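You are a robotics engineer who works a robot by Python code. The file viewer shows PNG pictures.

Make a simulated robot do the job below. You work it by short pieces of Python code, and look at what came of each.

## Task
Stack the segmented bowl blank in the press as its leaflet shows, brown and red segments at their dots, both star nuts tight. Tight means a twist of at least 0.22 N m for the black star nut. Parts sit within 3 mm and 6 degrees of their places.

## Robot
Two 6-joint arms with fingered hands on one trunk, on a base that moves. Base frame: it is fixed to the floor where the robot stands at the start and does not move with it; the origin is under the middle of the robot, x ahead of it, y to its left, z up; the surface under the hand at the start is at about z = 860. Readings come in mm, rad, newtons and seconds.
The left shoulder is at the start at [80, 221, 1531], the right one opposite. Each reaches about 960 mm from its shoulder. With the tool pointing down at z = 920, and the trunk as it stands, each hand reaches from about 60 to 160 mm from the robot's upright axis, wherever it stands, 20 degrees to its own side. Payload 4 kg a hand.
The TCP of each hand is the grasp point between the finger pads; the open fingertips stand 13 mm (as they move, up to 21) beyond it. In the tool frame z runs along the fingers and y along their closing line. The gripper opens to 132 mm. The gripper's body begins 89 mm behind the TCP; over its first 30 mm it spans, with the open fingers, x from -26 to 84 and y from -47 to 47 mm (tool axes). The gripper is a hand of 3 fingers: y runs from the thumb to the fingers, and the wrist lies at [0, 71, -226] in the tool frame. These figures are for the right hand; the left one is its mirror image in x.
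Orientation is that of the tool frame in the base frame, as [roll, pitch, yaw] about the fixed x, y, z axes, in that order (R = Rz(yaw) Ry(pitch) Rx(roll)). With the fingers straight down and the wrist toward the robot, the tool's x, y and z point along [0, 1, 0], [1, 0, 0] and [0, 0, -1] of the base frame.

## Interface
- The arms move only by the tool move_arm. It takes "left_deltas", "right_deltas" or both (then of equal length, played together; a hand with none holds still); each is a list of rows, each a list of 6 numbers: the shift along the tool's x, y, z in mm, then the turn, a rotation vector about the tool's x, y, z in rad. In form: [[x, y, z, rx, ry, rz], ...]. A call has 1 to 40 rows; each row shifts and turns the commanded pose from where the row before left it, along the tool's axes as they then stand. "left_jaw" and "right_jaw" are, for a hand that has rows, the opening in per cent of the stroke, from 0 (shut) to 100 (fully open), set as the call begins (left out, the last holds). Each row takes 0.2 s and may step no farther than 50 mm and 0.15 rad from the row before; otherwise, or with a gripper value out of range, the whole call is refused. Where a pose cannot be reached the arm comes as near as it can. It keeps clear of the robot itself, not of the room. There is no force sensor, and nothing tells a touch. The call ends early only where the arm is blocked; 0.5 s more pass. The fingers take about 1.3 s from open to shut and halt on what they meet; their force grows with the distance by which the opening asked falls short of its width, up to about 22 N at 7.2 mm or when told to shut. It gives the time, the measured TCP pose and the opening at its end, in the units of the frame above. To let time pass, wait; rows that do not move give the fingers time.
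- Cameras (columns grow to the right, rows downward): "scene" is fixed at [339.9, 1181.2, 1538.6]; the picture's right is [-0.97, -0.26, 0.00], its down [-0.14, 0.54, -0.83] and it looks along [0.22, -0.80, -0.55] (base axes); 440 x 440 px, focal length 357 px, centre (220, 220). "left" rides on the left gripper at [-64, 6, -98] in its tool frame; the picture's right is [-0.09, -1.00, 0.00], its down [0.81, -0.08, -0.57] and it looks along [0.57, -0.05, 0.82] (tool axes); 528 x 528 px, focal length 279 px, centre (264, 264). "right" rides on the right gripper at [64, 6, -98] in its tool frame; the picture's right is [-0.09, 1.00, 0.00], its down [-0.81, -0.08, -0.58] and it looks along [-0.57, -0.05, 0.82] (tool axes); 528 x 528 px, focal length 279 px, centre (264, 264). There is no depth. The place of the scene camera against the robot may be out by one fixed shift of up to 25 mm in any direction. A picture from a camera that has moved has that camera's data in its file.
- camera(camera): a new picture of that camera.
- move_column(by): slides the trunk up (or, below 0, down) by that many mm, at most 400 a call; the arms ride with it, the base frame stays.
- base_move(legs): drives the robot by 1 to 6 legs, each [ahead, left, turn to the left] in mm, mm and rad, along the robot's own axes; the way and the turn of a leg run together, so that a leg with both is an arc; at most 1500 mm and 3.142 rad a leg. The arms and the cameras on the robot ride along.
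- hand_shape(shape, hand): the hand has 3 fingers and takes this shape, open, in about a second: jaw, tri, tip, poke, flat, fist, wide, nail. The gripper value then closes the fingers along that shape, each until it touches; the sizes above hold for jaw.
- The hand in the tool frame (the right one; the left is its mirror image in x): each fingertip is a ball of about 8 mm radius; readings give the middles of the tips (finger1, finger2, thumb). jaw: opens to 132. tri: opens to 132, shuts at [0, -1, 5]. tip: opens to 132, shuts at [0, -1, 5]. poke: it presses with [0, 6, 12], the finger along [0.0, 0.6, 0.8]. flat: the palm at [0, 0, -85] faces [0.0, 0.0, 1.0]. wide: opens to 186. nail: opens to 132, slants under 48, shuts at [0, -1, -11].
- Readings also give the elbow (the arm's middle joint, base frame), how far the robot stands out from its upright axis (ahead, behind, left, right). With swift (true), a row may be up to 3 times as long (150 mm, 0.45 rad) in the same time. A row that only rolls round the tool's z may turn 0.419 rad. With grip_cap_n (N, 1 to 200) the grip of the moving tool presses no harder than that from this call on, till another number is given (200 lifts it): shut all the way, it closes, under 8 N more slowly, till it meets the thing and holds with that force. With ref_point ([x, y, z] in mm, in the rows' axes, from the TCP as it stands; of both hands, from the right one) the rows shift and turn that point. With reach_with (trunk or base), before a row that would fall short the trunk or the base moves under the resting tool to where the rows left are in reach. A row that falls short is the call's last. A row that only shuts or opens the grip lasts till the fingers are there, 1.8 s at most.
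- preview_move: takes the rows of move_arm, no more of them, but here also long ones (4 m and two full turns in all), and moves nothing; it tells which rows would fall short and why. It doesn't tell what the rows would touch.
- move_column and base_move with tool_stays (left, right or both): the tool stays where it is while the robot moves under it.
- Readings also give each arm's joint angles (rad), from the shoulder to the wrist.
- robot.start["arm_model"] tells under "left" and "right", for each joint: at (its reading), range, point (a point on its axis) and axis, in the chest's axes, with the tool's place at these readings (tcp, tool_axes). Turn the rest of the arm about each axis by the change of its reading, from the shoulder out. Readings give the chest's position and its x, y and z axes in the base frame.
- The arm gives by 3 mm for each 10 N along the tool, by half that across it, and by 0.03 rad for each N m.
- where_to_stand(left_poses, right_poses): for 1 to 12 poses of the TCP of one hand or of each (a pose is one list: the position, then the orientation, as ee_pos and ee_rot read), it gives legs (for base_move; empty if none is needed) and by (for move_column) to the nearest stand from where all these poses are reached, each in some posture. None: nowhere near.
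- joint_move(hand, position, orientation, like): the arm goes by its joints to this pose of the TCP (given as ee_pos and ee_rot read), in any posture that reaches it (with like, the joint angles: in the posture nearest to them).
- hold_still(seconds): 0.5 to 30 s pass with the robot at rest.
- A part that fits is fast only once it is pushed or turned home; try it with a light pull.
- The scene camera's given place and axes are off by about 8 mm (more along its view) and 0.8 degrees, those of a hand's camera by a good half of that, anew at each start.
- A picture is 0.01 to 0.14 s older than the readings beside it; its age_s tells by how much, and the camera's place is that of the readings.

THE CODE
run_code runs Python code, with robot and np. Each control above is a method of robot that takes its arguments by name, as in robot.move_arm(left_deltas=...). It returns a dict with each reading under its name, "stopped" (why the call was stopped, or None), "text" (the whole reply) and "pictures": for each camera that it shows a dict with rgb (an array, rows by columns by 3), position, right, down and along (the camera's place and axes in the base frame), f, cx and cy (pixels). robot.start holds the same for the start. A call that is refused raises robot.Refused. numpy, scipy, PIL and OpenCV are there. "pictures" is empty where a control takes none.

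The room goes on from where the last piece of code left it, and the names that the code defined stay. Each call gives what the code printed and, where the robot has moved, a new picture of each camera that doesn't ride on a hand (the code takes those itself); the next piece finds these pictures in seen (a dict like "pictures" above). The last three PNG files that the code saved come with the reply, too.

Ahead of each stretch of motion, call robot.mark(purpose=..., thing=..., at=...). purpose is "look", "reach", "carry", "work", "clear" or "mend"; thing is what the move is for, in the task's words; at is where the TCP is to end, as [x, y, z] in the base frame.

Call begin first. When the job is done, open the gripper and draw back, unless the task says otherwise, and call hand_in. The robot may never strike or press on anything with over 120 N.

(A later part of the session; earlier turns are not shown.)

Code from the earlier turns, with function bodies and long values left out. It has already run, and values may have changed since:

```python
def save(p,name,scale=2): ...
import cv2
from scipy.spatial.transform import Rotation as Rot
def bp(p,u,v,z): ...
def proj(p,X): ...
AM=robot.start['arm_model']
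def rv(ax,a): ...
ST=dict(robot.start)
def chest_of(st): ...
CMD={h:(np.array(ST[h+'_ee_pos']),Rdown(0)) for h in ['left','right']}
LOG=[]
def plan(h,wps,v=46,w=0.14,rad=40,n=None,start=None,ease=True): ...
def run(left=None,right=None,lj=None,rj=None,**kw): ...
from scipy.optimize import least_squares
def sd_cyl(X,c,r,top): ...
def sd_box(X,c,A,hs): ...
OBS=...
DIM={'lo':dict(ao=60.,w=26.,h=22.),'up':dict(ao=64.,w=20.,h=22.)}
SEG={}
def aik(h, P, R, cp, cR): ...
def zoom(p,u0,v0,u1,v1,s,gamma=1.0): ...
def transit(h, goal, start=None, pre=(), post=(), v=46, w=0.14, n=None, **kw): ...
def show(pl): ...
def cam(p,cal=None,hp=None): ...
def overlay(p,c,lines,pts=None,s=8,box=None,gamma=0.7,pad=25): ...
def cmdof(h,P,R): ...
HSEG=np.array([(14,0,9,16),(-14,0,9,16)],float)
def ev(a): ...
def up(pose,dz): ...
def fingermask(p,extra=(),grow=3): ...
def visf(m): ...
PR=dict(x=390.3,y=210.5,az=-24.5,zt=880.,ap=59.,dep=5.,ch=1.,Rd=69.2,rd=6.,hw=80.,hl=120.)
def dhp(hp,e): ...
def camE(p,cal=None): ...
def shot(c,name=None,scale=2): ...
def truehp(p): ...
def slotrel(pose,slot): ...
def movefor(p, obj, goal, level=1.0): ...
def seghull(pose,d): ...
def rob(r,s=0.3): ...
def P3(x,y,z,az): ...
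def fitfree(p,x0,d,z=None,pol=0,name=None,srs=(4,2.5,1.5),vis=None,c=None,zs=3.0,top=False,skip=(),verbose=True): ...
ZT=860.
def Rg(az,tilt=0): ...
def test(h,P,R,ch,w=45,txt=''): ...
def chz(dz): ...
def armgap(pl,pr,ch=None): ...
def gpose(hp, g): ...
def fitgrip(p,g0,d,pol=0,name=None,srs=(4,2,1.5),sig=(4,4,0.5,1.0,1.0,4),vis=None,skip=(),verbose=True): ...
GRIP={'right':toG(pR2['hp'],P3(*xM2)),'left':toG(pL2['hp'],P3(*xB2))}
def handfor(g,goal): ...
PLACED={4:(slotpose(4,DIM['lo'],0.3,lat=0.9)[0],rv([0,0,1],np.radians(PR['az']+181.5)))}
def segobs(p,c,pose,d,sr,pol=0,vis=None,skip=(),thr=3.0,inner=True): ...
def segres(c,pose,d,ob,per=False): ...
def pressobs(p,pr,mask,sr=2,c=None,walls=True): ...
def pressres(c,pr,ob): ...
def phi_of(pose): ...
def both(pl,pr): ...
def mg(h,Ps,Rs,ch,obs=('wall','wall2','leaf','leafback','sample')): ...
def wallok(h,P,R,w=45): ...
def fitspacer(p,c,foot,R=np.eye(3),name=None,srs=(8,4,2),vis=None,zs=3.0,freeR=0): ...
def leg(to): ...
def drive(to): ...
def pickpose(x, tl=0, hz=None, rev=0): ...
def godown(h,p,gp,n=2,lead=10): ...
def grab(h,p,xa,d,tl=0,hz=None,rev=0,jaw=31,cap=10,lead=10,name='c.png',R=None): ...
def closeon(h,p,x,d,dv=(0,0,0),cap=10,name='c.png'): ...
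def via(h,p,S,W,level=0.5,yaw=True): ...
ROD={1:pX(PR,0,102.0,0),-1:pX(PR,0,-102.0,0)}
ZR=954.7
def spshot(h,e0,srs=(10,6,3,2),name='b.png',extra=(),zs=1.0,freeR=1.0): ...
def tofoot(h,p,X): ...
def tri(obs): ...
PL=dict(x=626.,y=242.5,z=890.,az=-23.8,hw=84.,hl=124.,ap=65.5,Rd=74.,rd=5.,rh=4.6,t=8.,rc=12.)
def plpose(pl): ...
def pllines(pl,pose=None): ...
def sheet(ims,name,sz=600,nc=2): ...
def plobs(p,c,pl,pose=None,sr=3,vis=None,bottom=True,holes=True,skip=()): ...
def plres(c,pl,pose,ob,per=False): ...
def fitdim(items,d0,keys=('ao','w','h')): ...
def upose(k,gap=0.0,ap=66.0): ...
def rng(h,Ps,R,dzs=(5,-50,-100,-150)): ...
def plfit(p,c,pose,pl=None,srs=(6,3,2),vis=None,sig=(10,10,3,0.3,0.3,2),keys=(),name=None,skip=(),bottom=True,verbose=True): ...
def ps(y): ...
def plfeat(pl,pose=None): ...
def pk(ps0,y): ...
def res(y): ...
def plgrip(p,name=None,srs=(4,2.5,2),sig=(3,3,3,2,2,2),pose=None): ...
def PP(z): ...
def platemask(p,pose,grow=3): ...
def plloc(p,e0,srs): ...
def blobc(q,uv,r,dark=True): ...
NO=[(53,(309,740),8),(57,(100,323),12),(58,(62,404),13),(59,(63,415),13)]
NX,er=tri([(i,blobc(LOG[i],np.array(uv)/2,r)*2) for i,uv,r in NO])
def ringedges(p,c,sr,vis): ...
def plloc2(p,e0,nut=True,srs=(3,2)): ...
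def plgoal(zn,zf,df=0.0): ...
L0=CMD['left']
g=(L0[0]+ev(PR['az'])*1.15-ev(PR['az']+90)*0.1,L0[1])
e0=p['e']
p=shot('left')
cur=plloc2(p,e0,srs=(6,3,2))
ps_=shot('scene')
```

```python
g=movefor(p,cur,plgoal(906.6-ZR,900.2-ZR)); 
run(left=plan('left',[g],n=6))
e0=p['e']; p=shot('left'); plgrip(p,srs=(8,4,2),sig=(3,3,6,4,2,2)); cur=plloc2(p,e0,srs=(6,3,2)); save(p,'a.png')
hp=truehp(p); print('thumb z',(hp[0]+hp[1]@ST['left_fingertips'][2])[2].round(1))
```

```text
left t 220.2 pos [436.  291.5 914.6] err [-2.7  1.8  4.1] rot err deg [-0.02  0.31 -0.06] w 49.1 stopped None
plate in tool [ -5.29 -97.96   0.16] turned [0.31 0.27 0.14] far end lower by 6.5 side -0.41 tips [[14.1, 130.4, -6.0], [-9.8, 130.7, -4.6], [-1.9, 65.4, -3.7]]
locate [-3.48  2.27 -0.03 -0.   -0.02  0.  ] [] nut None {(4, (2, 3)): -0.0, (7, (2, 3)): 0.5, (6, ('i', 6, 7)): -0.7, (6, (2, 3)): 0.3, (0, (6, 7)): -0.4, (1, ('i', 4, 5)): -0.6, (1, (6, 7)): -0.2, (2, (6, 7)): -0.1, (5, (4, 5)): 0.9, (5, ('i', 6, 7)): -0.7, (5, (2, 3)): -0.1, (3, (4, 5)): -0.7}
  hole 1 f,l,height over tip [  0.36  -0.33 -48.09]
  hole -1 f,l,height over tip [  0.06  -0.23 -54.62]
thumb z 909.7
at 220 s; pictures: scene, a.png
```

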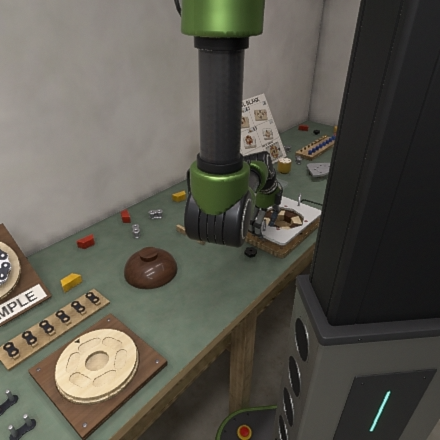

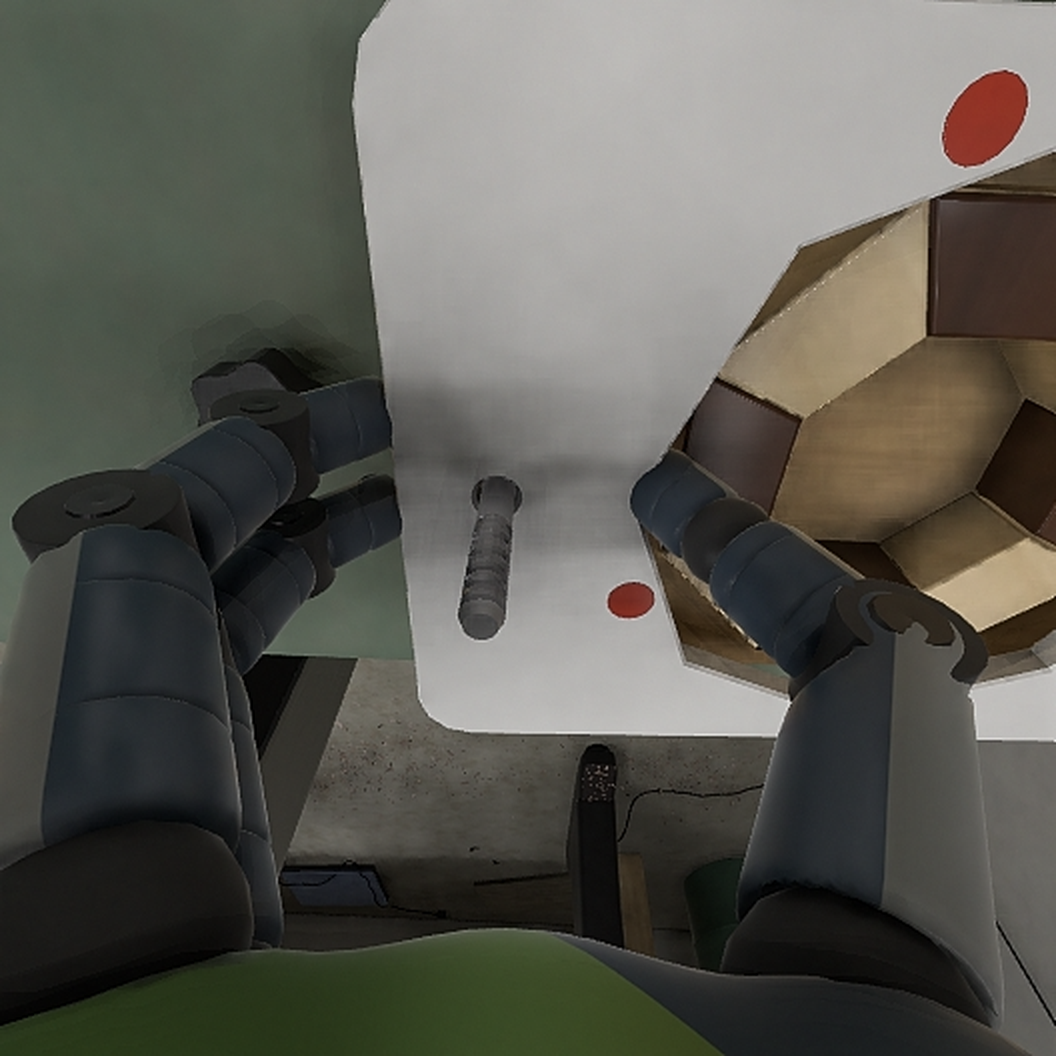

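```python
g=up(CMD['left'],-1.8); run(left=[g])
robot.mark(purpose='clear',thing='white plate',at=[float(x) for x in g[0]])
run(left=[g],lj=62/1.86)
e0=p['e']; p=shot('left'); plgrip(p,srs=(14,8,4,2),sig=(3,3,10,4,2,2),pose=(PP(905.3)[0]-e0[:3],PP(905.3)[1]),name='a.png'); cur=plloc2(p,e0,srs=(6,3,2))
print(cur[0].round(2),phi_of(cur),np.degrees(cur[1][:2,2]).round(2))
```

```text
left t 220.8 pos [437.  291.6 914.1] err [-1.7  1.9  5.4] rot err deg [-0.12  0.37 -0.12] w 49.1 stopped None
left t 222.0 pos [437.3 291.3 912.2] err [-1.4  1.6  3.5] rot err deg [ 0.1  -0.07  0.06] w 60.9 stopped None
plate in tool [ -4.37 -98.65   3.63] turned [-2.23  0.01  0.01] far end lower by -0.15 side -0.02 tips [[15.0, 137.4, 3.4], [-9.6, 137.0, 3.3], [-0.8, 59.6, 1.0]]
locate [-3.65  1.06 -1.84 -0.01  0.01  0.01] [] nut None {(7, (2, 3)): -0.0, (6, (2, 3)): 0.6, (0, (6, 7)): -0.8, (1, ('i', 4, 5)): -0.8, (1, (6, 7)): 0.5, (2, ('i', 4, 5)): 0.7, (5, (4, 5)): 0.5, (5, ('i', 6, 7)): -0.5, (5, (2, 3)): 0.4, (3, (4, 5)): 0.1}
  hole 1 f,l,height over tip [  0.47   0.01 -57.09]
  hole -1 f,l,height over tip [  0.29   0.01 -56.91]
[392.33 204.45 905.7 ] -24.810757190653817 [0.04 0.04]
at 222 s; pictures: scene, a.png
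```

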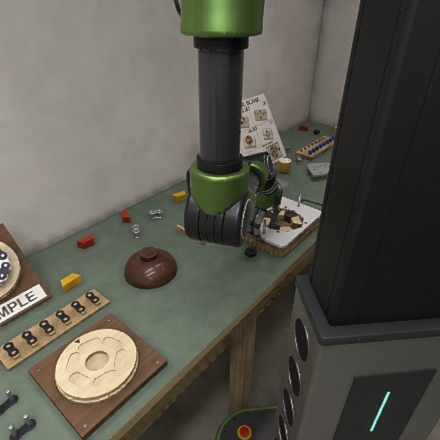

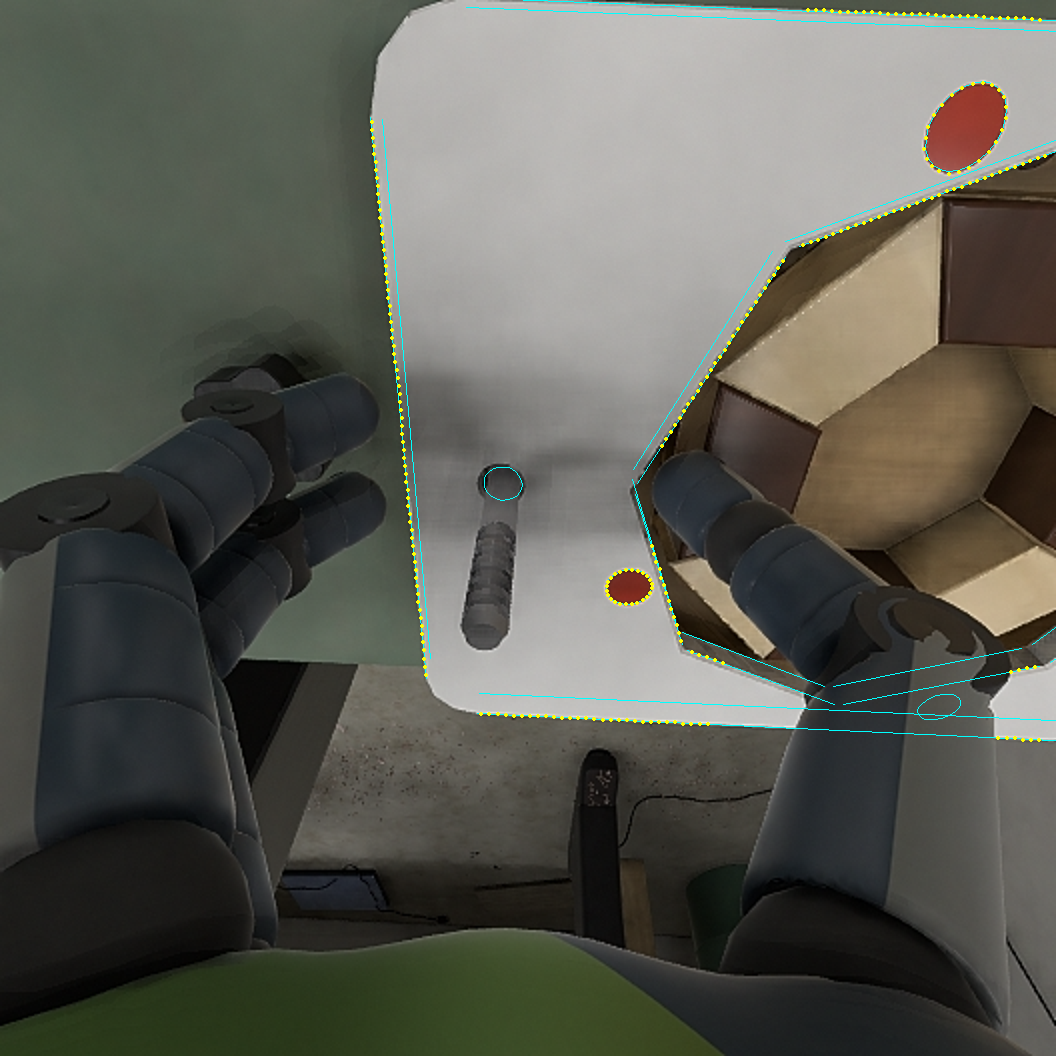

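```python
PLW=(np.array([PR['x']+0.2,PR['y']-0.1,905.5]),rv([0,0,1],np.radians(PR['az'])))
OBS['plate']=lambda X:sd_box(X,PLW[0]-[0,0,4],PLW[1],np.array([82.4,124.2,4.]))
s0=dict(robot.start['pictures']['scene']); s1=shot('scene')
sheet([zoom(s0,130,203,178,243,15,1),zoom(s1,130,203,178,243,15,1)],'a.png',720)
sheet([zoom(LOG[76],150,370,200,410,14,1),zoom(LOG[80],150,385,200,425,14,1),zoom(LOG[26],240,460,290,500,14,1),zoom(LOG[27],240,480,290,520,14,1)],'b.png',700)
for i,q in enumerate(LOG):
    if q['cam']!='scene' and 'hp' in q:
        uv,zz=proj(camE(q),np.array([795,240,875.]))
        if zz>0 and 0<uv[0]<528 and 0<uv[1]<470: print(i,q['cam'],uv.round(),zz.round(),end='; ')
```

```text
76 right [100. 364.] 384.0; 78 right [100. 367.] 379.0; 80 right [ 95. 380.] 366.0; 81 right [ 72. 427.] 324.0;
at 222 s; pictures: a.png, b.png
```

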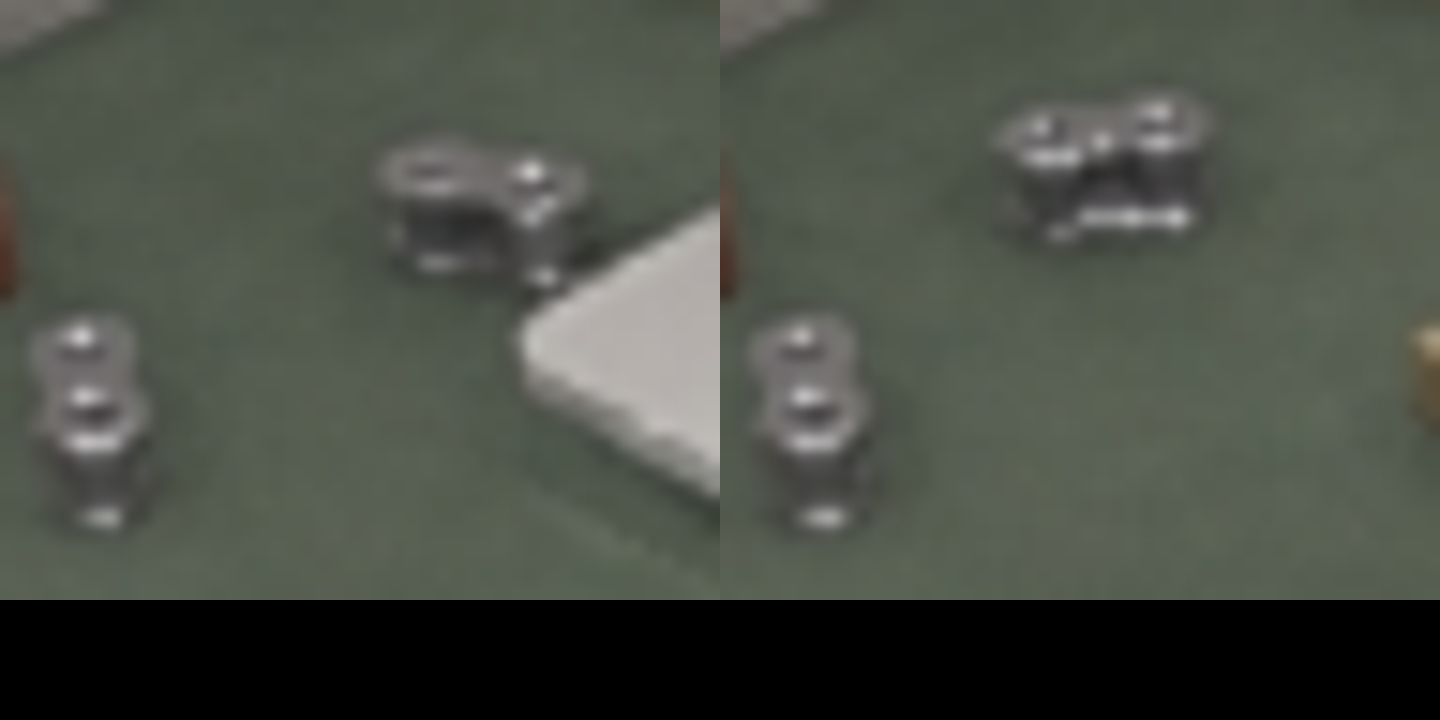

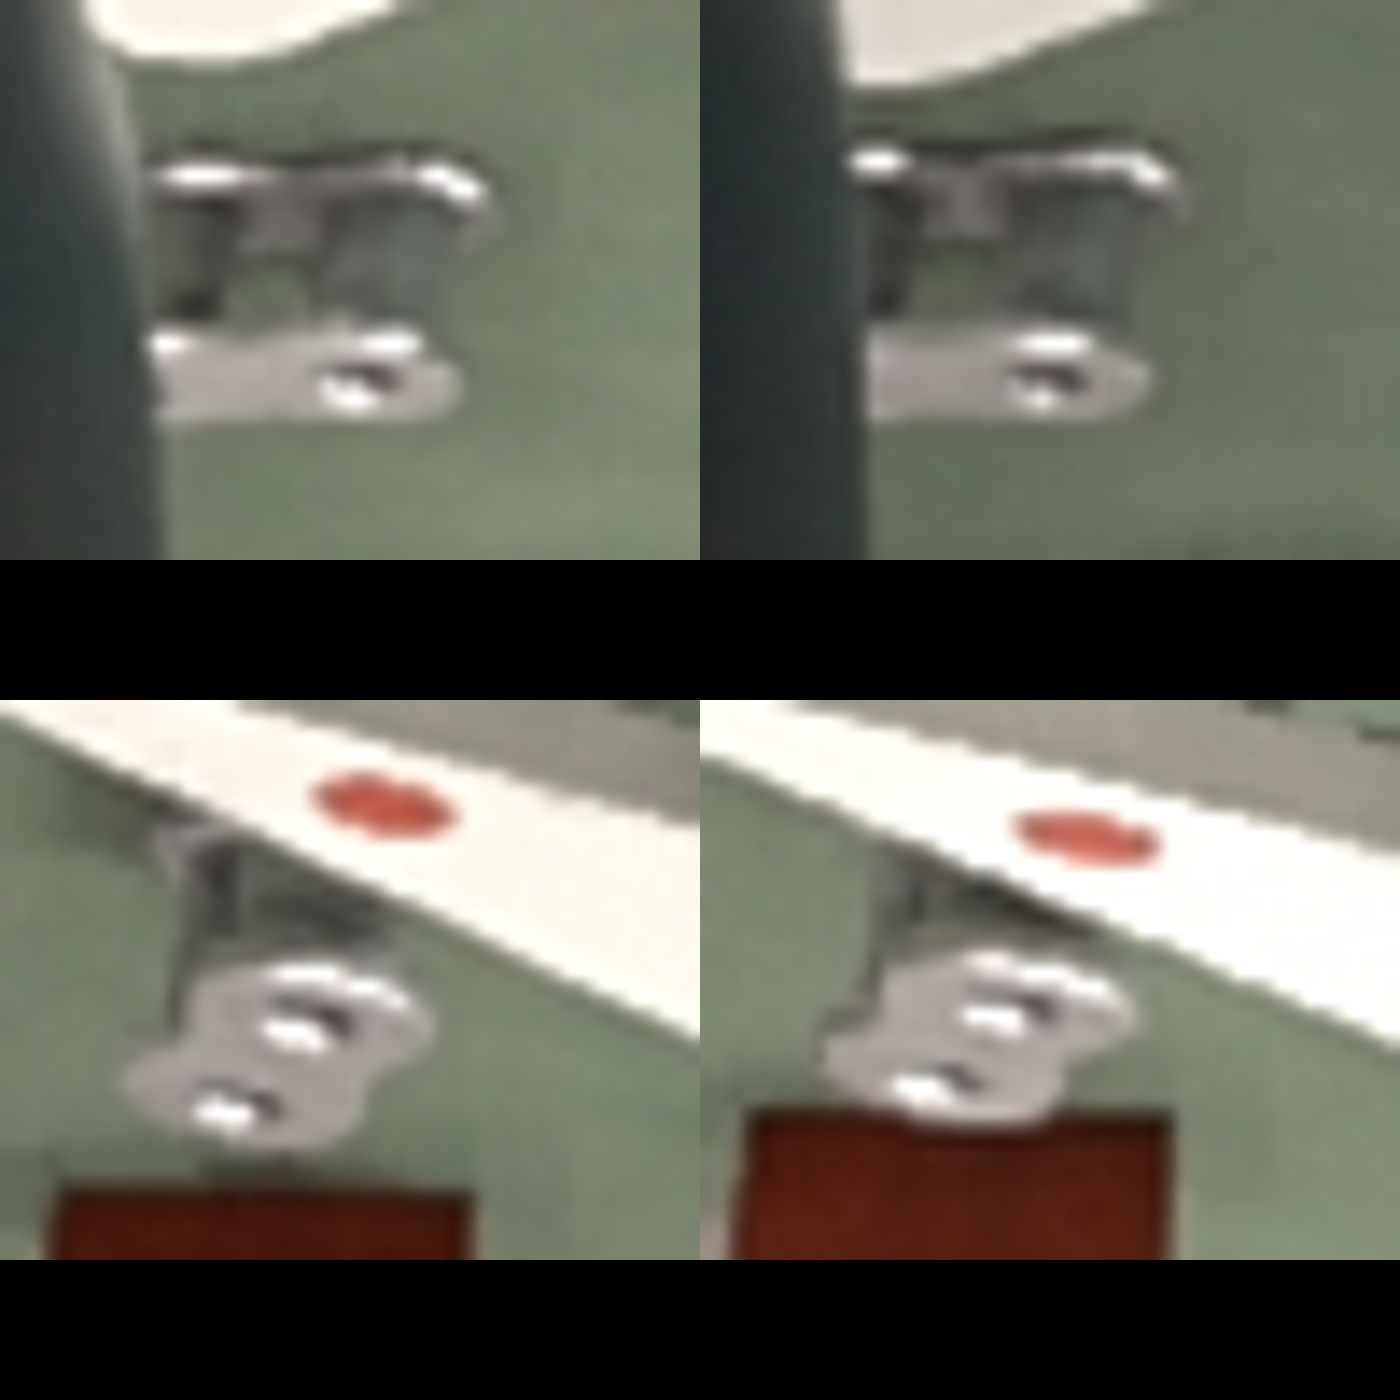

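```python
def lk(c,a,b,z=882):
    A,B=bp(c,*a,z),bp(c,*b,z); v=B-A; print(((A+B)/2).round(1),'az',np.degrees(np.arctan2(v[1],v[0])).round(1),'pitch',np.linalg.norm(v).round(1)); return (A+B)/2,np.degrees(np.arctan2(v[1],v[0]))
f=lambda u,v:(130+u/15,203+v/15)
print('scene before'); lk(s0,f(533,183),f(433,172))
print('scene after'); lk(s0,f(1161-720,122),f(1050-720,133))
print('other link'); lk(s0,f(83,348),f(94,410))
g_=lambda u,v,u0,v0:(u0+u/14,v0+v/14)
for z in (880,884,888):
    print(z,'26'); lk(camE(LOG[26]),g_(308,322,240,460),g_(240,405,240,460),z); lk(camE(LOG[27]),g_(308,308,240,480),g_(240,383,240,480),z)
print(bp(camE(LOG[76]),*g_(360,385,150,370),884))
```

```text
scene before
[794.4 251.3 882. ] az 4.0 pitch 23.7
scene after
[824.2 237.4 882. ] az 25.9 pitch 25.2
other link
[844.8 347.  882. ] az 121.7 pitch 24.1
880 26
[798.1 254.3 880. ] az -0.2 pitch 25.9
[802.3 255.8 880. ] az 0.7 pitch 26.8
884 26
[784.4 251.4 884. ] az -0.2 pitch 25.1
[785.7 252.1 884. ] az 0.7 pitch 25.8
888 26
[770.8 248.4 888. ] az -0.2 pitch 24.3
[769.2 248.3 888. ] az 0.7 pitch 24.9
[827.209 359.647 884.   ]
at 222 s; pictures: none, as the robot has not moved
```

```python
OBS['link2']=lambda X:sd_cyl(X,(815,238),26,886); OBS['link3']=lambda X:sd_cyl(X,(836,347),26,886); OBS['stand']=lambda X:sd_box(X,np.array([630,244,871.]),PLW[1],np.array([62,86,11.]))
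ZU=899.6
def upose(k,gap=0.0):
    a=PR['az']+22.5+45*k; return np.r_[PLW[0][:2],ZU]+ev(a)*(66.1-gap-DIM['up']['w']/2),rv([0,0,1],np.radians(a))
def pair(h,key,rev,k,dz,leans):
    s=SEG[key]; ch=chz(dz); U=upose(k)
    for lx,ly in leans:
        T_=Rot.from_rotvec(np.radians([lx,ly,0])).as_matrix(); Rp=Rg(s[2]+rev)@T_; Ru=Rg(phi_of(U)+rev)@T_
        a=mg(h,[[s[0],s[1],883],[s[0],s[1],912]],[Rp]*2,ch); b=mg(h,[U[0]+[0,0,23],U[0]+[0,0,58]],[Ru]*2,ch)
        print(key,rev,'u%d'%k,dz,(lx,ly),'pick',a.round(2),aik(h,np.array([s[0],s[1],883.]),Rp,*ch)[0][0,6].round(2),'room',round(wallok(h,[s[0],s[1],883],Rp,40)),'place',b.round(2),aik(h,U[0]+[0,0,23],Ru,*ch)[0][0,6].round(2))
LE=[(0,0),(0,6),(0,-6),(-6,0),(-5,5),(-5,-5)]
pair('left','R3',0,2,-90,LE); pair('left','R3',0,0,-90,LE); pair('left','R4',180,4,0,LE+[(5,0)]); pair('left','Y4',0,1,0,LE[:1]); pair('left','Y2',180,7,-90,LE[:1])
for k in (1,3,5): U=upose(k); test('right',*handfor(GRIP['right'],U),chz(0),24,'u%d'%k); test('right',*handfor(GRIP['right'],up(U,35)),chz(0),24,'u%d'%k)
```

```text
R3 0 u2 -90 (0, 0) pick [0.31 0.52] -1.45 room 6 place [0.04 0.03] -2.96
R3 0 u2 -90 (0, 6) pick [0.63 0.55] -1.43 room 17 place [-0.01 -0.  ] -3.01
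R3 0 u2 -90 (0, -6) pick [-0.03  0.22] -1.41 room -4 place [0.09 0.06] -2.91
R3 0 u2 -90 (-6, 0) pick [0.36 0.53] -1.52 room 2 place [0.02 0.01] -2.98
R3 0 u2 -90 (-5, 5) pick [0.62 0.56] -1.49 room 11 place [-0.01 -0.01] -3.01
R3 0 u2 -90 (-5, -5) pick [0.06 0.31] -1.49 room -6 place [0.06 0.03] -2.95
R3 0 u0 -90 (0, 0) pick [0.31 0.52] -1.45 room 6 place [0.23 0.15] 1.55
R3 0 u0 -90 (0, 6) pick [0.63 0.55] -1.43 room 17 place [0.18 0.1 ] 1.61
R3 0 u0 -90 (0, -6) pick [-0.03  0.22] -1.41 room -4 place [0.29 0.22] 1.49
R3 0 u0 -90 (-6, 0) pick [0.36 0.53] -1.52 room 2 place [0.24 0.16] 1.59
R3 0 u0 -90 (-5, 5) pick [0.62 0.56] -1.49 room 11 place [0.19 0.11] 1.62
R3 0 u0 -90 (-5, -5) pick [0.06 0.31] -1.49 room -6 place [0.3  0.21] 1.53
R4 180 u4 0 (0, 0) pick [0.04 0.02] 2.96 room 23 place [0.58 0.5 ] 1.56
R4 180 u4 0 (0, 6) pick [0.16 0.12] 2.84 room 22 place [0.53 0.44] 1.6
R4 180 u4 0 (0, -6) pick [-0.09 -0.08] 3.09 room 23 place [0.65 0.57] 1.51
R4 180 u4 0 (-6, 0) pick [ 0.01 -0.  ] 2.99 room 19 place [0.6  0.51] 1.63
R4 180 u4 0 (-5, 5) pick [0.11 0.07] 2.9 room 19 place [0.55 0.46] 1.65
R4 180 u4 0 (-5, -5) pick [-0.08 -0.07] 3.08 room 20 place [0.65 0.57] 1.58
R4 180 u4 0 (5, 0) pick [0.07 0.05] 2.93 room 26 place [0.57 0.49] 1.5
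Y4 0 u1 0 (0, 0) pick [0.32 0.28] 2.68 room 37 place [0.89 0.83] 2.11
Y2 180 u7 -90 (0, 0) pick [0.45 0.45] -2.5 room 39 place [0.69 0.61] -2.18
u1 right margin 0.32 q [-0.74  0.3   0.    1.12 -0.64 -1.69 -1.17] self 154.0 {'rod1': 15, 'ring': 10, 'plate': 3}
u1 right margin 0.23 q [-0.74  0.28  0.    1.26 -0.65 -1.78 -1.24] self 148.0 {'rod1': 17}
u3 right margin 0.09 q [-0.52 -0.13  0.    1.65 -0.13 -0.83 -2.91] self 72.0 {'ring': 10, 'plate': 3}
u3 right margin 0.07 q [-0.52 -0.14  0.    1.76 -0.12 -0.93 -2.93] self 71.0 {}
u5 right margin 0.42 q [-0.2   0.22  0.    1.23  0.68 -1.59  1.39] self 172.0 {'rod2': 15, 'ring': 10, 'plate': 3}
u5 right margin 0.34 q [-0.2   0.2   0.    1.36  0.69 -1.67  1.46] self 167.0 {'rod2': 16}
at 222 s; pictures: none, as the robot has not moved
```

```python
import inspect
pl_=shot('left','a.png'); pr_=shot('right','b.png'); ps_=shot('scene','c.png')
print(len(LOG)); print(SEG); print({k:v for k,v in ST.items() if k not in('pictures','text')})
```

```text
116
{'B2': array([ 317.616, -119.001,   76.811]), 'B3': array([ 727.632,   38.77 , -174.258]), 'B4': array([868.236, 474.39 , -62.295]), 'M1': array([ 317.904, -883.168, -109.609]), 'M2': array([547.353, 631.101,  52.035]), 'M3': array([577.3  , 706.313,  63.374]), 'M4': array([971.04 , 569.077, -97.747]), 'R1': array([ 400.763, -811.623,   84.847]), 'R2': array([ 210.732, -706.325,  -72.214]), 'R3': array([ 911.854,  277.855, -138.829]), 'R4': array([953.5, 447. , -29.4]), 'Y1': array([ 218.682, -802.929,    3.282]), 'Y2': array([775.969, 105.85 , -37.91 ]), 'Y3': array([468.964, 462.026, 154.089]), 'Y4': array([897. , 613.5, 158.5]), 'B1': array([ 462.864, -567.019,  -83.795])}
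{'stopped': None, 't': 222.0, 'left_ee_pos': [437.3, 291.3, 912.2], 'left_ee_rot': [3.108, 0.019, 2.655], 'left_gripper_width': 60.9, 'left_shape': 'wide', 'left_fingertips': [[-11.9, 39.4, 5.2], [12.6, 37.7, 4.7], [-0.3, -39.2, 4.6]], 'left_joint angles': [-0.384, -0.175, 0.0, 1.669, 0.346, -0.908, 2.529], 'left_elbow': [468.9, 689.3, 1203.8], 'right_ee_pos': [37.4, 139.0, 987.6], 'right_ee_rot': [3.138, 0.001, 2.362], 'right_gripper_width': 20.5, 'right_shape': 'jaw', 'right_fingertips': [[12.3, 17.5, 3.6], [-12.7, 17.5, 4.0], [-0.5, -18.7, 4.1]], 'right_joint angles': [0.269, -0.185, 0.0, 1.89, -0.546, -1.264, -2.21], 'right_elbow': [52.7, 531.6, 1206.6], "left joints allow a turn about the tool's z of": [1.92, -0.175], 'trunk travel left (down, up)': [-834.0, 6.0], 'robot x, y, heading': [230.3, 654.5, -1.203], 'stands out': [484.0, 290.0, 314.0, 430.0], 'chest position': [232.4, 654.0, 1581.1], 'chest axes': [[0.3619, -0.9322, -0.0011], [0.9322, 0.3619, 0.0003], [0.0002, -0.0011, 1.0]]}
at 222 s; pictures: a.png, b.png, c.png
```

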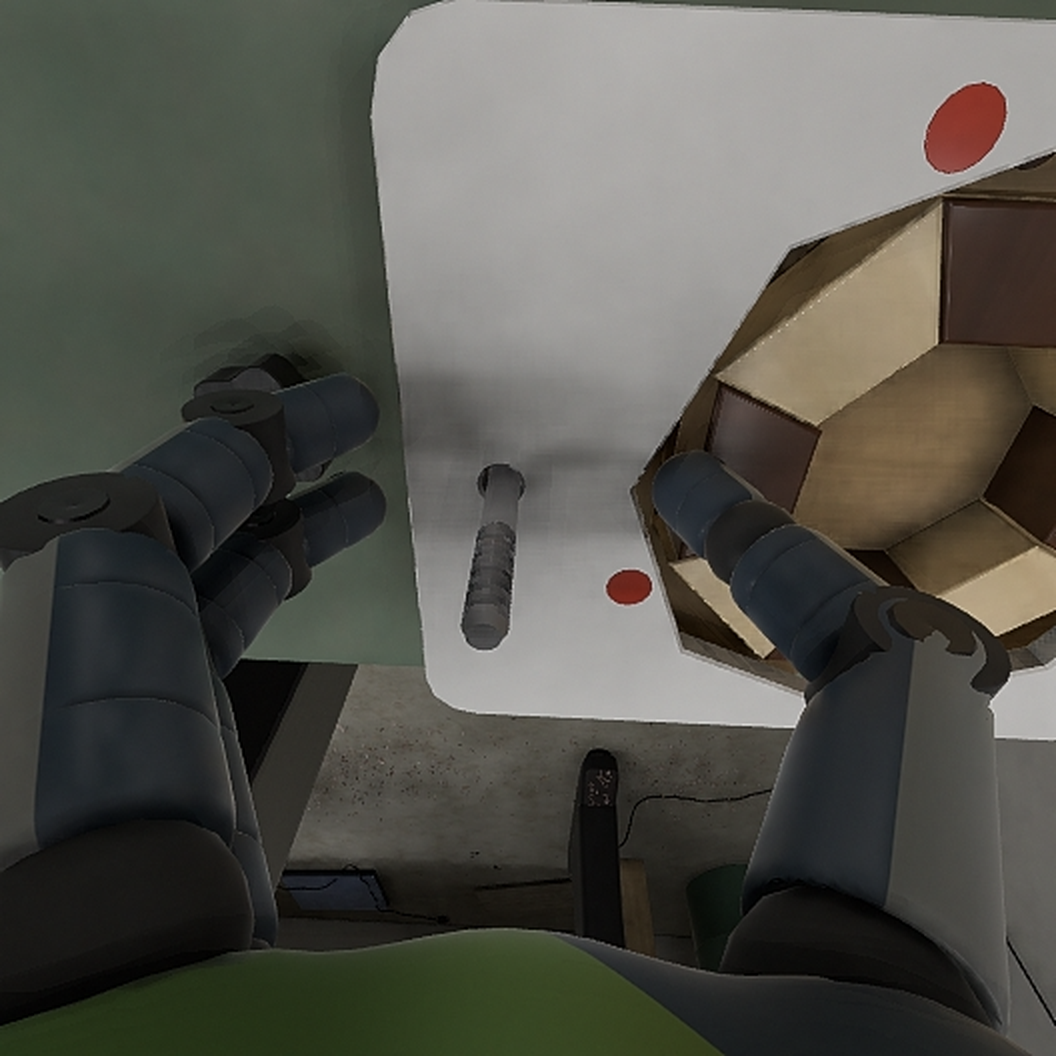

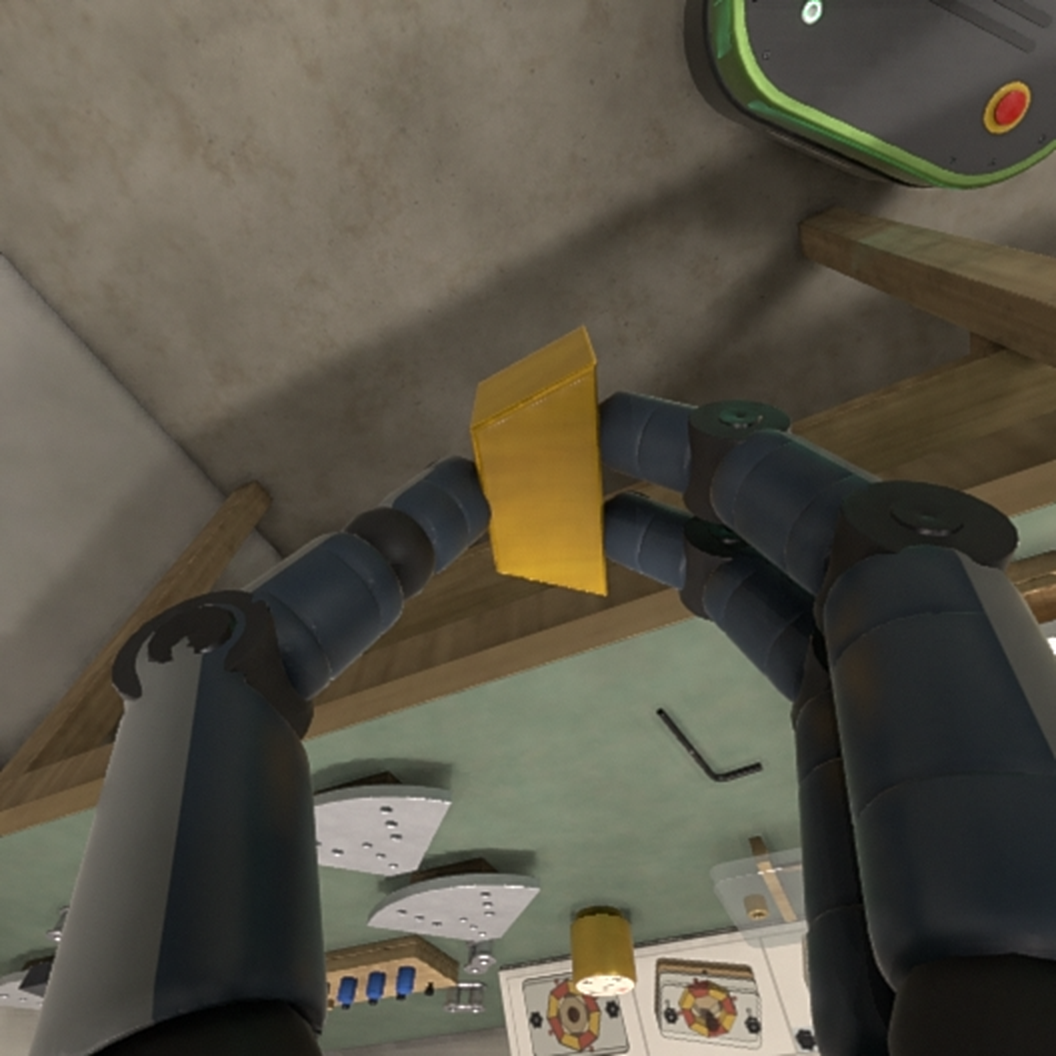

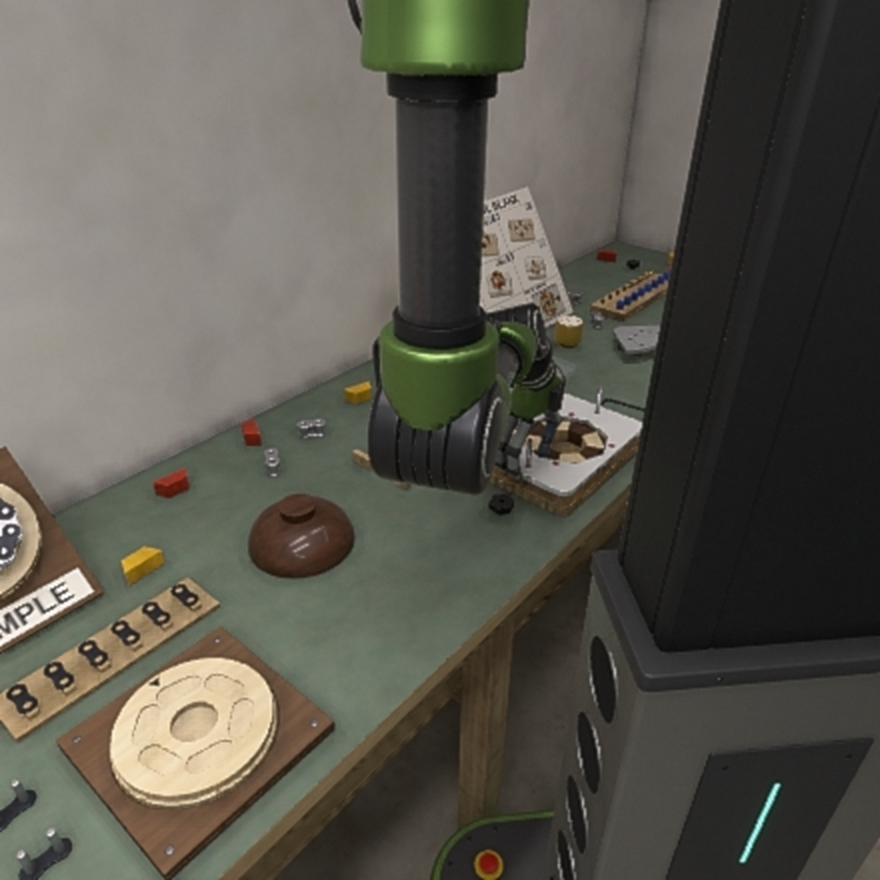

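```python
UP={}
du=DIM['up']
def rodhull(s):
    return np.array([np.r_[ROD[s][:2],z]+5*ev(a) for z in (905,ZR+1) for a in range(0,360,45)])
def uploc(p,srs=(5,3,2),e0=None,name=None,verbose=True,bottom=False):
    e=np.array(p['e'] if e0 is None else e0,float); vis=visf(p['mask'])
    for sr in srs:
        ob=plobs(p,cam(p,None,dhp(p['hp'],e)),PL,PLW,sr,vis,bottom=bottom,holes=False)
        e=least_squares(lambda e:np.r_[rob(plres(cam(p,None,dhp(p['hp'],e)),PL,PLW,ob),0.35),e/np.array([5,5,3,0.15,0.15,0.3])],e).x
    p['e']=e; p['uob']=ob; c=camE(p)
    if verbose: print('locate',p['id'],e.round(2),plres(c,PL,PLW,ob,True))
    if name: overlay(p,c,[l for l in pllines(PL,PLW) if proj(c,np.array(l))[1].min()>15],np.vstack([o[1][:,1:3] for o in ob]),s=2,box=(0,0,528,528),gamma=1).save(name)
def ushot(h,held=True,name=None,srs=(10,6,3,2),e0=None):
    p=shot(h); ex=[seghull(P,du) for P in UP.values()]+[rodhull(1),rodhull(-1)]
    if held: ex.append(seghull(gpose(p['hp'],GRIP[h]),du))
    p['mask']=fingermask(p,ex); uploc(p,srs,e0,name); return p
def laste(h): return [q for q in LOG if q['cam']==h and 'uob' in q][-1]['e']
def ustate(h,k,name='c.png',pol=0,e0=None,srs=(5,3,2),lname=None,**kw):
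    p=ushot(h,True,lname,srs,laste(h) if e0 is None else e0)
    GRIP[h]=fitgrip(p,GRIP[h],du,pol=pol,name=name,**kw)
    print('  in slot',k,'out,lat,z,tilts,yaw',slotrel(gpose(truehp(p),GRIP[h]),upose(k))); return p
def uafter(h,k,pol=0,name='b.png',**kw):
    S=upose(k); UP[k]=upose(k,0.3); p=ushot(h,False,None,(5,3,2),laste(h))
    x=fitfree(p,[S[0][0],S[0][1],phi_of(S)],du,S[0][2],pol=pol,name=name,zs=0.3,srs=(4,2.5,1.5),vis=visf(fingermask(p,grow=1)),**kw)
    UP[k]=P3(*x); print('  placed',k,slotrel(UP[k],S)); return p
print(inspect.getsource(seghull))
pl_['mask']=fingermask(pl_,[rodhull(1)]); uploc(pl_,(10,6,3,2),name='a.png')
ch=chest_of(ST)
for k in (3,1,5):
    U=upose(k); R_=handfor(GRIP['right'],U)
    for dz in (0,36): test('right',R_[0]+[0,0,dz],R_[1],ch,txt='u%d'%k)
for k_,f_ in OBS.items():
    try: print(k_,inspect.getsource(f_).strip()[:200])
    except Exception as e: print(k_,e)
```

```text
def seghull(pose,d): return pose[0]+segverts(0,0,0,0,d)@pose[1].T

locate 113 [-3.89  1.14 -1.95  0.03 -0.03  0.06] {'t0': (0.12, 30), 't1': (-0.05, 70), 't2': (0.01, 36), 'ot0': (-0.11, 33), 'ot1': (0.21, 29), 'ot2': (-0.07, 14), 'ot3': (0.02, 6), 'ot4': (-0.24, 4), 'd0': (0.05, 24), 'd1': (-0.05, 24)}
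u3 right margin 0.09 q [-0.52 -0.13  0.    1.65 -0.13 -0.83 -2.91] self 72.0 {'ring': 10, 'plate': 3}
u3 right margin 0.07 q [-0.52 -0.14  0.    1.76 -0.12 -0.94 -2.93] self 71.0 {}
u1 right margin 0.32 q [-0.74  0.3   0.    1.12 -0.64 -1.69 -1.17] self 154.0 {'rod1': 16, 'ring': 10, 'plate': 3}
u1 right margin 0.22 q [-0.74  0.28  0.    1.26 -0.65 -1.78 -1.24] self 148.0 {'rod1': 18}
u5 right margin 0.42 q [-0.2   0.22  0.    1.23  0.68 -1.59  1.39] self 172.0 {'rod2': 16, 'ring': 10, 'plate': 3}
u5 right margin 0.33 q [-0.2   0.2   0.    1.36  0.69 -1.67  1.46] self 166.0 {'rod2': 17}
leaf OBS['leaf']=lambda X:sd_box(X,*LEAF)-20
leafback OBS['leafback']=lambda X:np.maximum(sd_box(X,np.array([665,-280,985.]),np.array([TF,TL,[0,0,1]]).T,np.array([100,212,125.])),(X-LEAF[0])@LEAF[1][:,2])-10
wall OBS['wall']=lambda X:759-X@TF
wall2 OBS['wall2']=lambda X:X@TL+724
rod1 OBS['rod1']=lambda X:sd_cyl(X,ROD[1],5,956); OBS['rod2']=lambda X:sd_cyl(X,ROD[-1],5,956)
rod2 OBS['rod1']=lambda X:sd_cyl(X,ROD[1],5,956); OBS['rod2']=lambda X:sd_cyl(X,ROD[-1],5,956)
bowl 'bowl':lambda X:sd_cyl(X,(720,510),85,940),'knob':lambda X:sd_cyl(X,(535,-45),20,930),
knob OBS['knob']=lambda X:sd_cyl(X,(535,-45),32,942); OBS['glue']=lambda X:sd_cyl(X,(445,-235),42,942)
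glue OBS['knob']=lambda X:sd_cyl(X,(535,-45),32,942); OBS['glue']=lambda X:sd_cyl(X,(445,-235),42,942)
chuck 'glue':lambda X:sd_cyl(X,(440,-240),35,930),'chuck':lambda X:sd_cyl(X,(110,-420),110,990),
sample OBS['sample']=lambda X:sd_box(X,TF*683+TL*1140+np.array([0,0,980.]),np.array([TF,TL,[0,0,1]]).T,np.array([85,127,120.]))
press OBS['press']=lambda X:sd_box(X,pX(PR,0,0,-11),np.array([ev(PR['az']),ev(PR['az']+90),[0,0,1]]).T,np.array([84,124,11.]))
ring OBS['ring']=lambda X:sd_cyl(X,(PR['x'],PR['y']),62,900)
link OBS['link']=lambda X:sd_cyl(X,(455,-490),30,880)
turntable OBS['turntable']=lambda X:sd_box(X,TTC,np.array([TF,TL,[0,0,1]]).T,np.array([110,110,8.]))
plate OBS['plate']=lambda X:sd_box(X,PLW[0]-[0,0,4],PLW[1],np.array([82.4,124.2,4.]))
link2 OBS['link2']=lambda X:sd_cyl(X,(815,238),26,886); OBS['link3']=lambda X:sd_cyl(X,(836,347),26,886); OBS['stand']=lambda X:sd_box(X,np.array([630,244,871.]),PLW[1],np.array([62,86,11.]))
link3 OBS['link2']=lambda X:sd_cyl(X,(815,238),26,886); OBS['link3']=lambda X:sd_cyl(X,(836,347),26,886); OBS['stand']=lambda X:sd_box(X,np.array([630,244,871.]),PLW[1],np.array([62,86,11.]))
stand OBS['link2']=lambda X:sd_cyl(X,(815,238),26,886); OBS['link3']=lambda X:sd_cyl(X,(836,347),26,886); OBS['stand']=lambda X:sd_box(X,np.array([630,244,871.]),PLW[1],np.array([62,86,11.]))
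at 222 s; pictures: a.png
```

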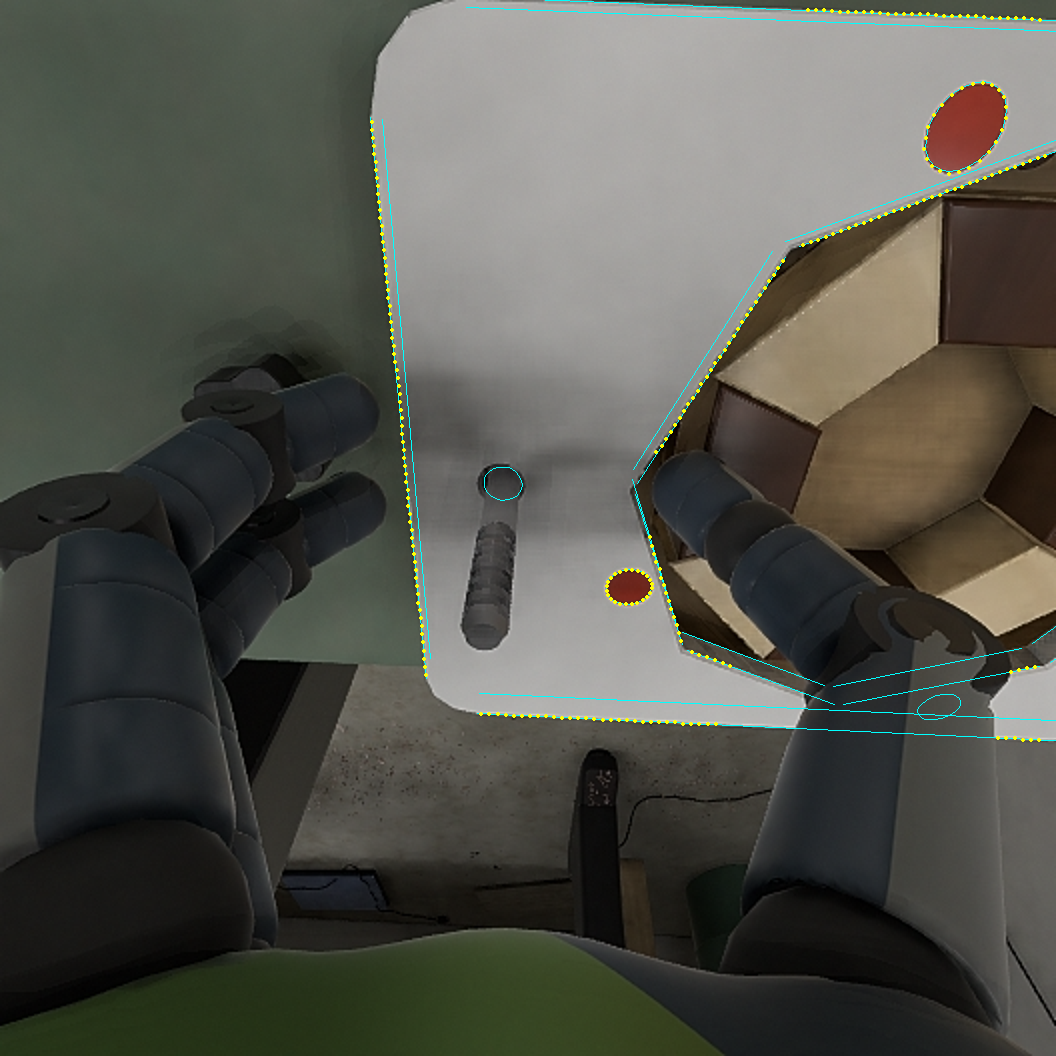

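```python
print(AM['left']['range'],AM['right']['range']); print(HSEG)
ch=chest_of(ST); s=SEG['Y4']
gl_=cmdof('left',[s[0],s[1],ZT+23.5+33],Rg(s[2]))
test('left',gl_[0],gl_[1],ch); test('left',gl_[0]-[0,0,33],gl_[1],ch)
c0=CMD['left']
PLl=transit('left',gl_,pre=[(c0[0]+[0,0,62],c0[1])],width=50,floor=900,up0=0)
U=upose(3); g=handfor(GRIP['right'],(U[0]+U[1]@[-3,0,36],U[1])); gr_=cmdof('right',*g)
PLr=transit('right',gr_,width=24,extra=HSEG,floor=915,up1=10)
print(len(PLl),len(PLr)); show(PLl); show(PLr)
```

```text
[[-1.8675, 1.8675], [-1.15192, 2.16421], [0.0, 0.0], [0.03491, 2.56563], [-2.86234, 2.86234], [-2.00713, 2.00713], [-3.00197, 3.00197]] [[-1.8675, 1.8675], [-1.15192, 2.16421], [0.0, 0.0], [0.03491, 2.56563], [-2.86234, 2.86234], [-2.00713, 2.00713], [-3.00197, 3.00197]]
[[ 14.   0.   9.  16.]
 [-14.   0.   9.  16.]]
 left margin 0.27 q [ 1.13 -0.02  0.    1.5   0.26 -0.82  2.73] self 107.0 {}
 left margin 0.31 q [ 1.13  0.01  0.    1.37  0.29 -0.73  2.69] self 115.0 {}
left clear {'rod1': 18, 'bowl': 11, 'floor': -1} margin 0.27 self 8.0 tilt 4.0 zmax 971.0 len 580.0 566.0
right clear {'ring': 30, 'plate': 24, 'floor': 15} margin 0.07 self 38.0 tilt 2.0 zmax 985.0 len 342.0 340.0
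15 12
[439. 290. 932.] az 62 tilt 2
[445. 293. 970.] az 63 tilt 2
[486. 313. 969.] az 71 tilt 2
[527. 334. 968.] az 79 tilt 3
[567. 355. 967.] az 87 tilt 3
[608. 377. 966.] az 95 tilt 4
[647. 401. 966.] az 103 tilt 4
[685. 426. 966.] az 110 tilt 4
[722. 453. 967.] az 118 tilt 3
[759. 481. 968.] az 125 tilt 3
[794. 510. 967.] az 132 tilt 2
[829. 540. 963.] az 140 tilt 2
[861. 570. 950.] az 147 tilt 1
[889. 598. 927.] az 155 tilt 0
[901. 610. 912.] az 158 tilt 0
[ 51. 144. 984.] az 49 tilt 0
[ 82. 152. 981.] az 57 tilt 1
[113. 161. 978.] az 65 tilt 1
[144. 170. 976.] az 72 tilt 1
[175. 179. 974.] az 80 tilt 2
[207. 189. 971.] az 88 tilt 2
[238. 199. 969.] az 96 tilt 2
[270. 210. 967.] az 104 tilt 2
[301. 221. 965.] az 112 tilt 2
[330. 232. 962.] az 119 tilt 2
[354. 240. 958.] az 127 tilt 1
[358. 242. 955.] az 131 tilt 1
at 222 s; pictures: none, as the robot has not moved
```

```python
PLr=transit('right',gr_,width=24,extra=HSEG,floor=915,up1=10,n=15,verbose=False)
if both(PLl,PLr) and armgap(PLl,PLr).min()>40:
    robot.mark(purpose='carry',thing='yellow segment',at=[float(x) for x in g[0]])
    run(left=PLl,right=PLr)
    pr_=ushot('right',True,'a.png'); GRIP['right']=fitgrip(pr_,GRIP['right'],du,name='c.png')
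    print(slotrel(gpose(truehp(pr_),GRIP['right']),upose(3)))
    pl_=shot('left','b.png')
```

```text
rows 15 arm gap 255.0 every row is in reach
left t 225.7 pos [897.  613.7 914.5] err [-4.   3.2  2.5] rot err deg [-0.09  0.07  0.35] w 61.8 stopped None
right t 225.7 pos [357.3 247.3 956.3] err [-0.9  5.   1.6] rot err deg [0.13 0.11 0.08] w 20.5 stopped None
locate 116 [-0.77  2.   -1.98  0.13 -0.01 -0.09] {'t0': (0.11, 33), 't1': (0.02, 30), 't2': (0.14, 50), 'ot0': (-0.46, 10), 'ot1': (-0.36, 6), 'ot3': (-0.71, 5), 'ot4': (-0.03, 31), 'ot5': (-0.35, 29), 'ot6': (0.18, 25), 'ot7': (-0.2, 23), 'd2': (-0.04, 24), 'd3': (-0.2, 24)}
grip change [-0.56 -0.42 -0.72  0.45 -0.18 -0.21] {'45': (-0.13, 52), 'i56': (-0.11, 33), '67': (-0.2, 28), '47': (0.06, 24), '12': (-0.02, 26), 'v2': (-0.1, 10), 'v1': (0.24, 9)}
[-0.35 -3.17 34.5   0.29 -0.34 -0.29]
at 226 s; pictures: scene, a.png, c.png, b.png
```

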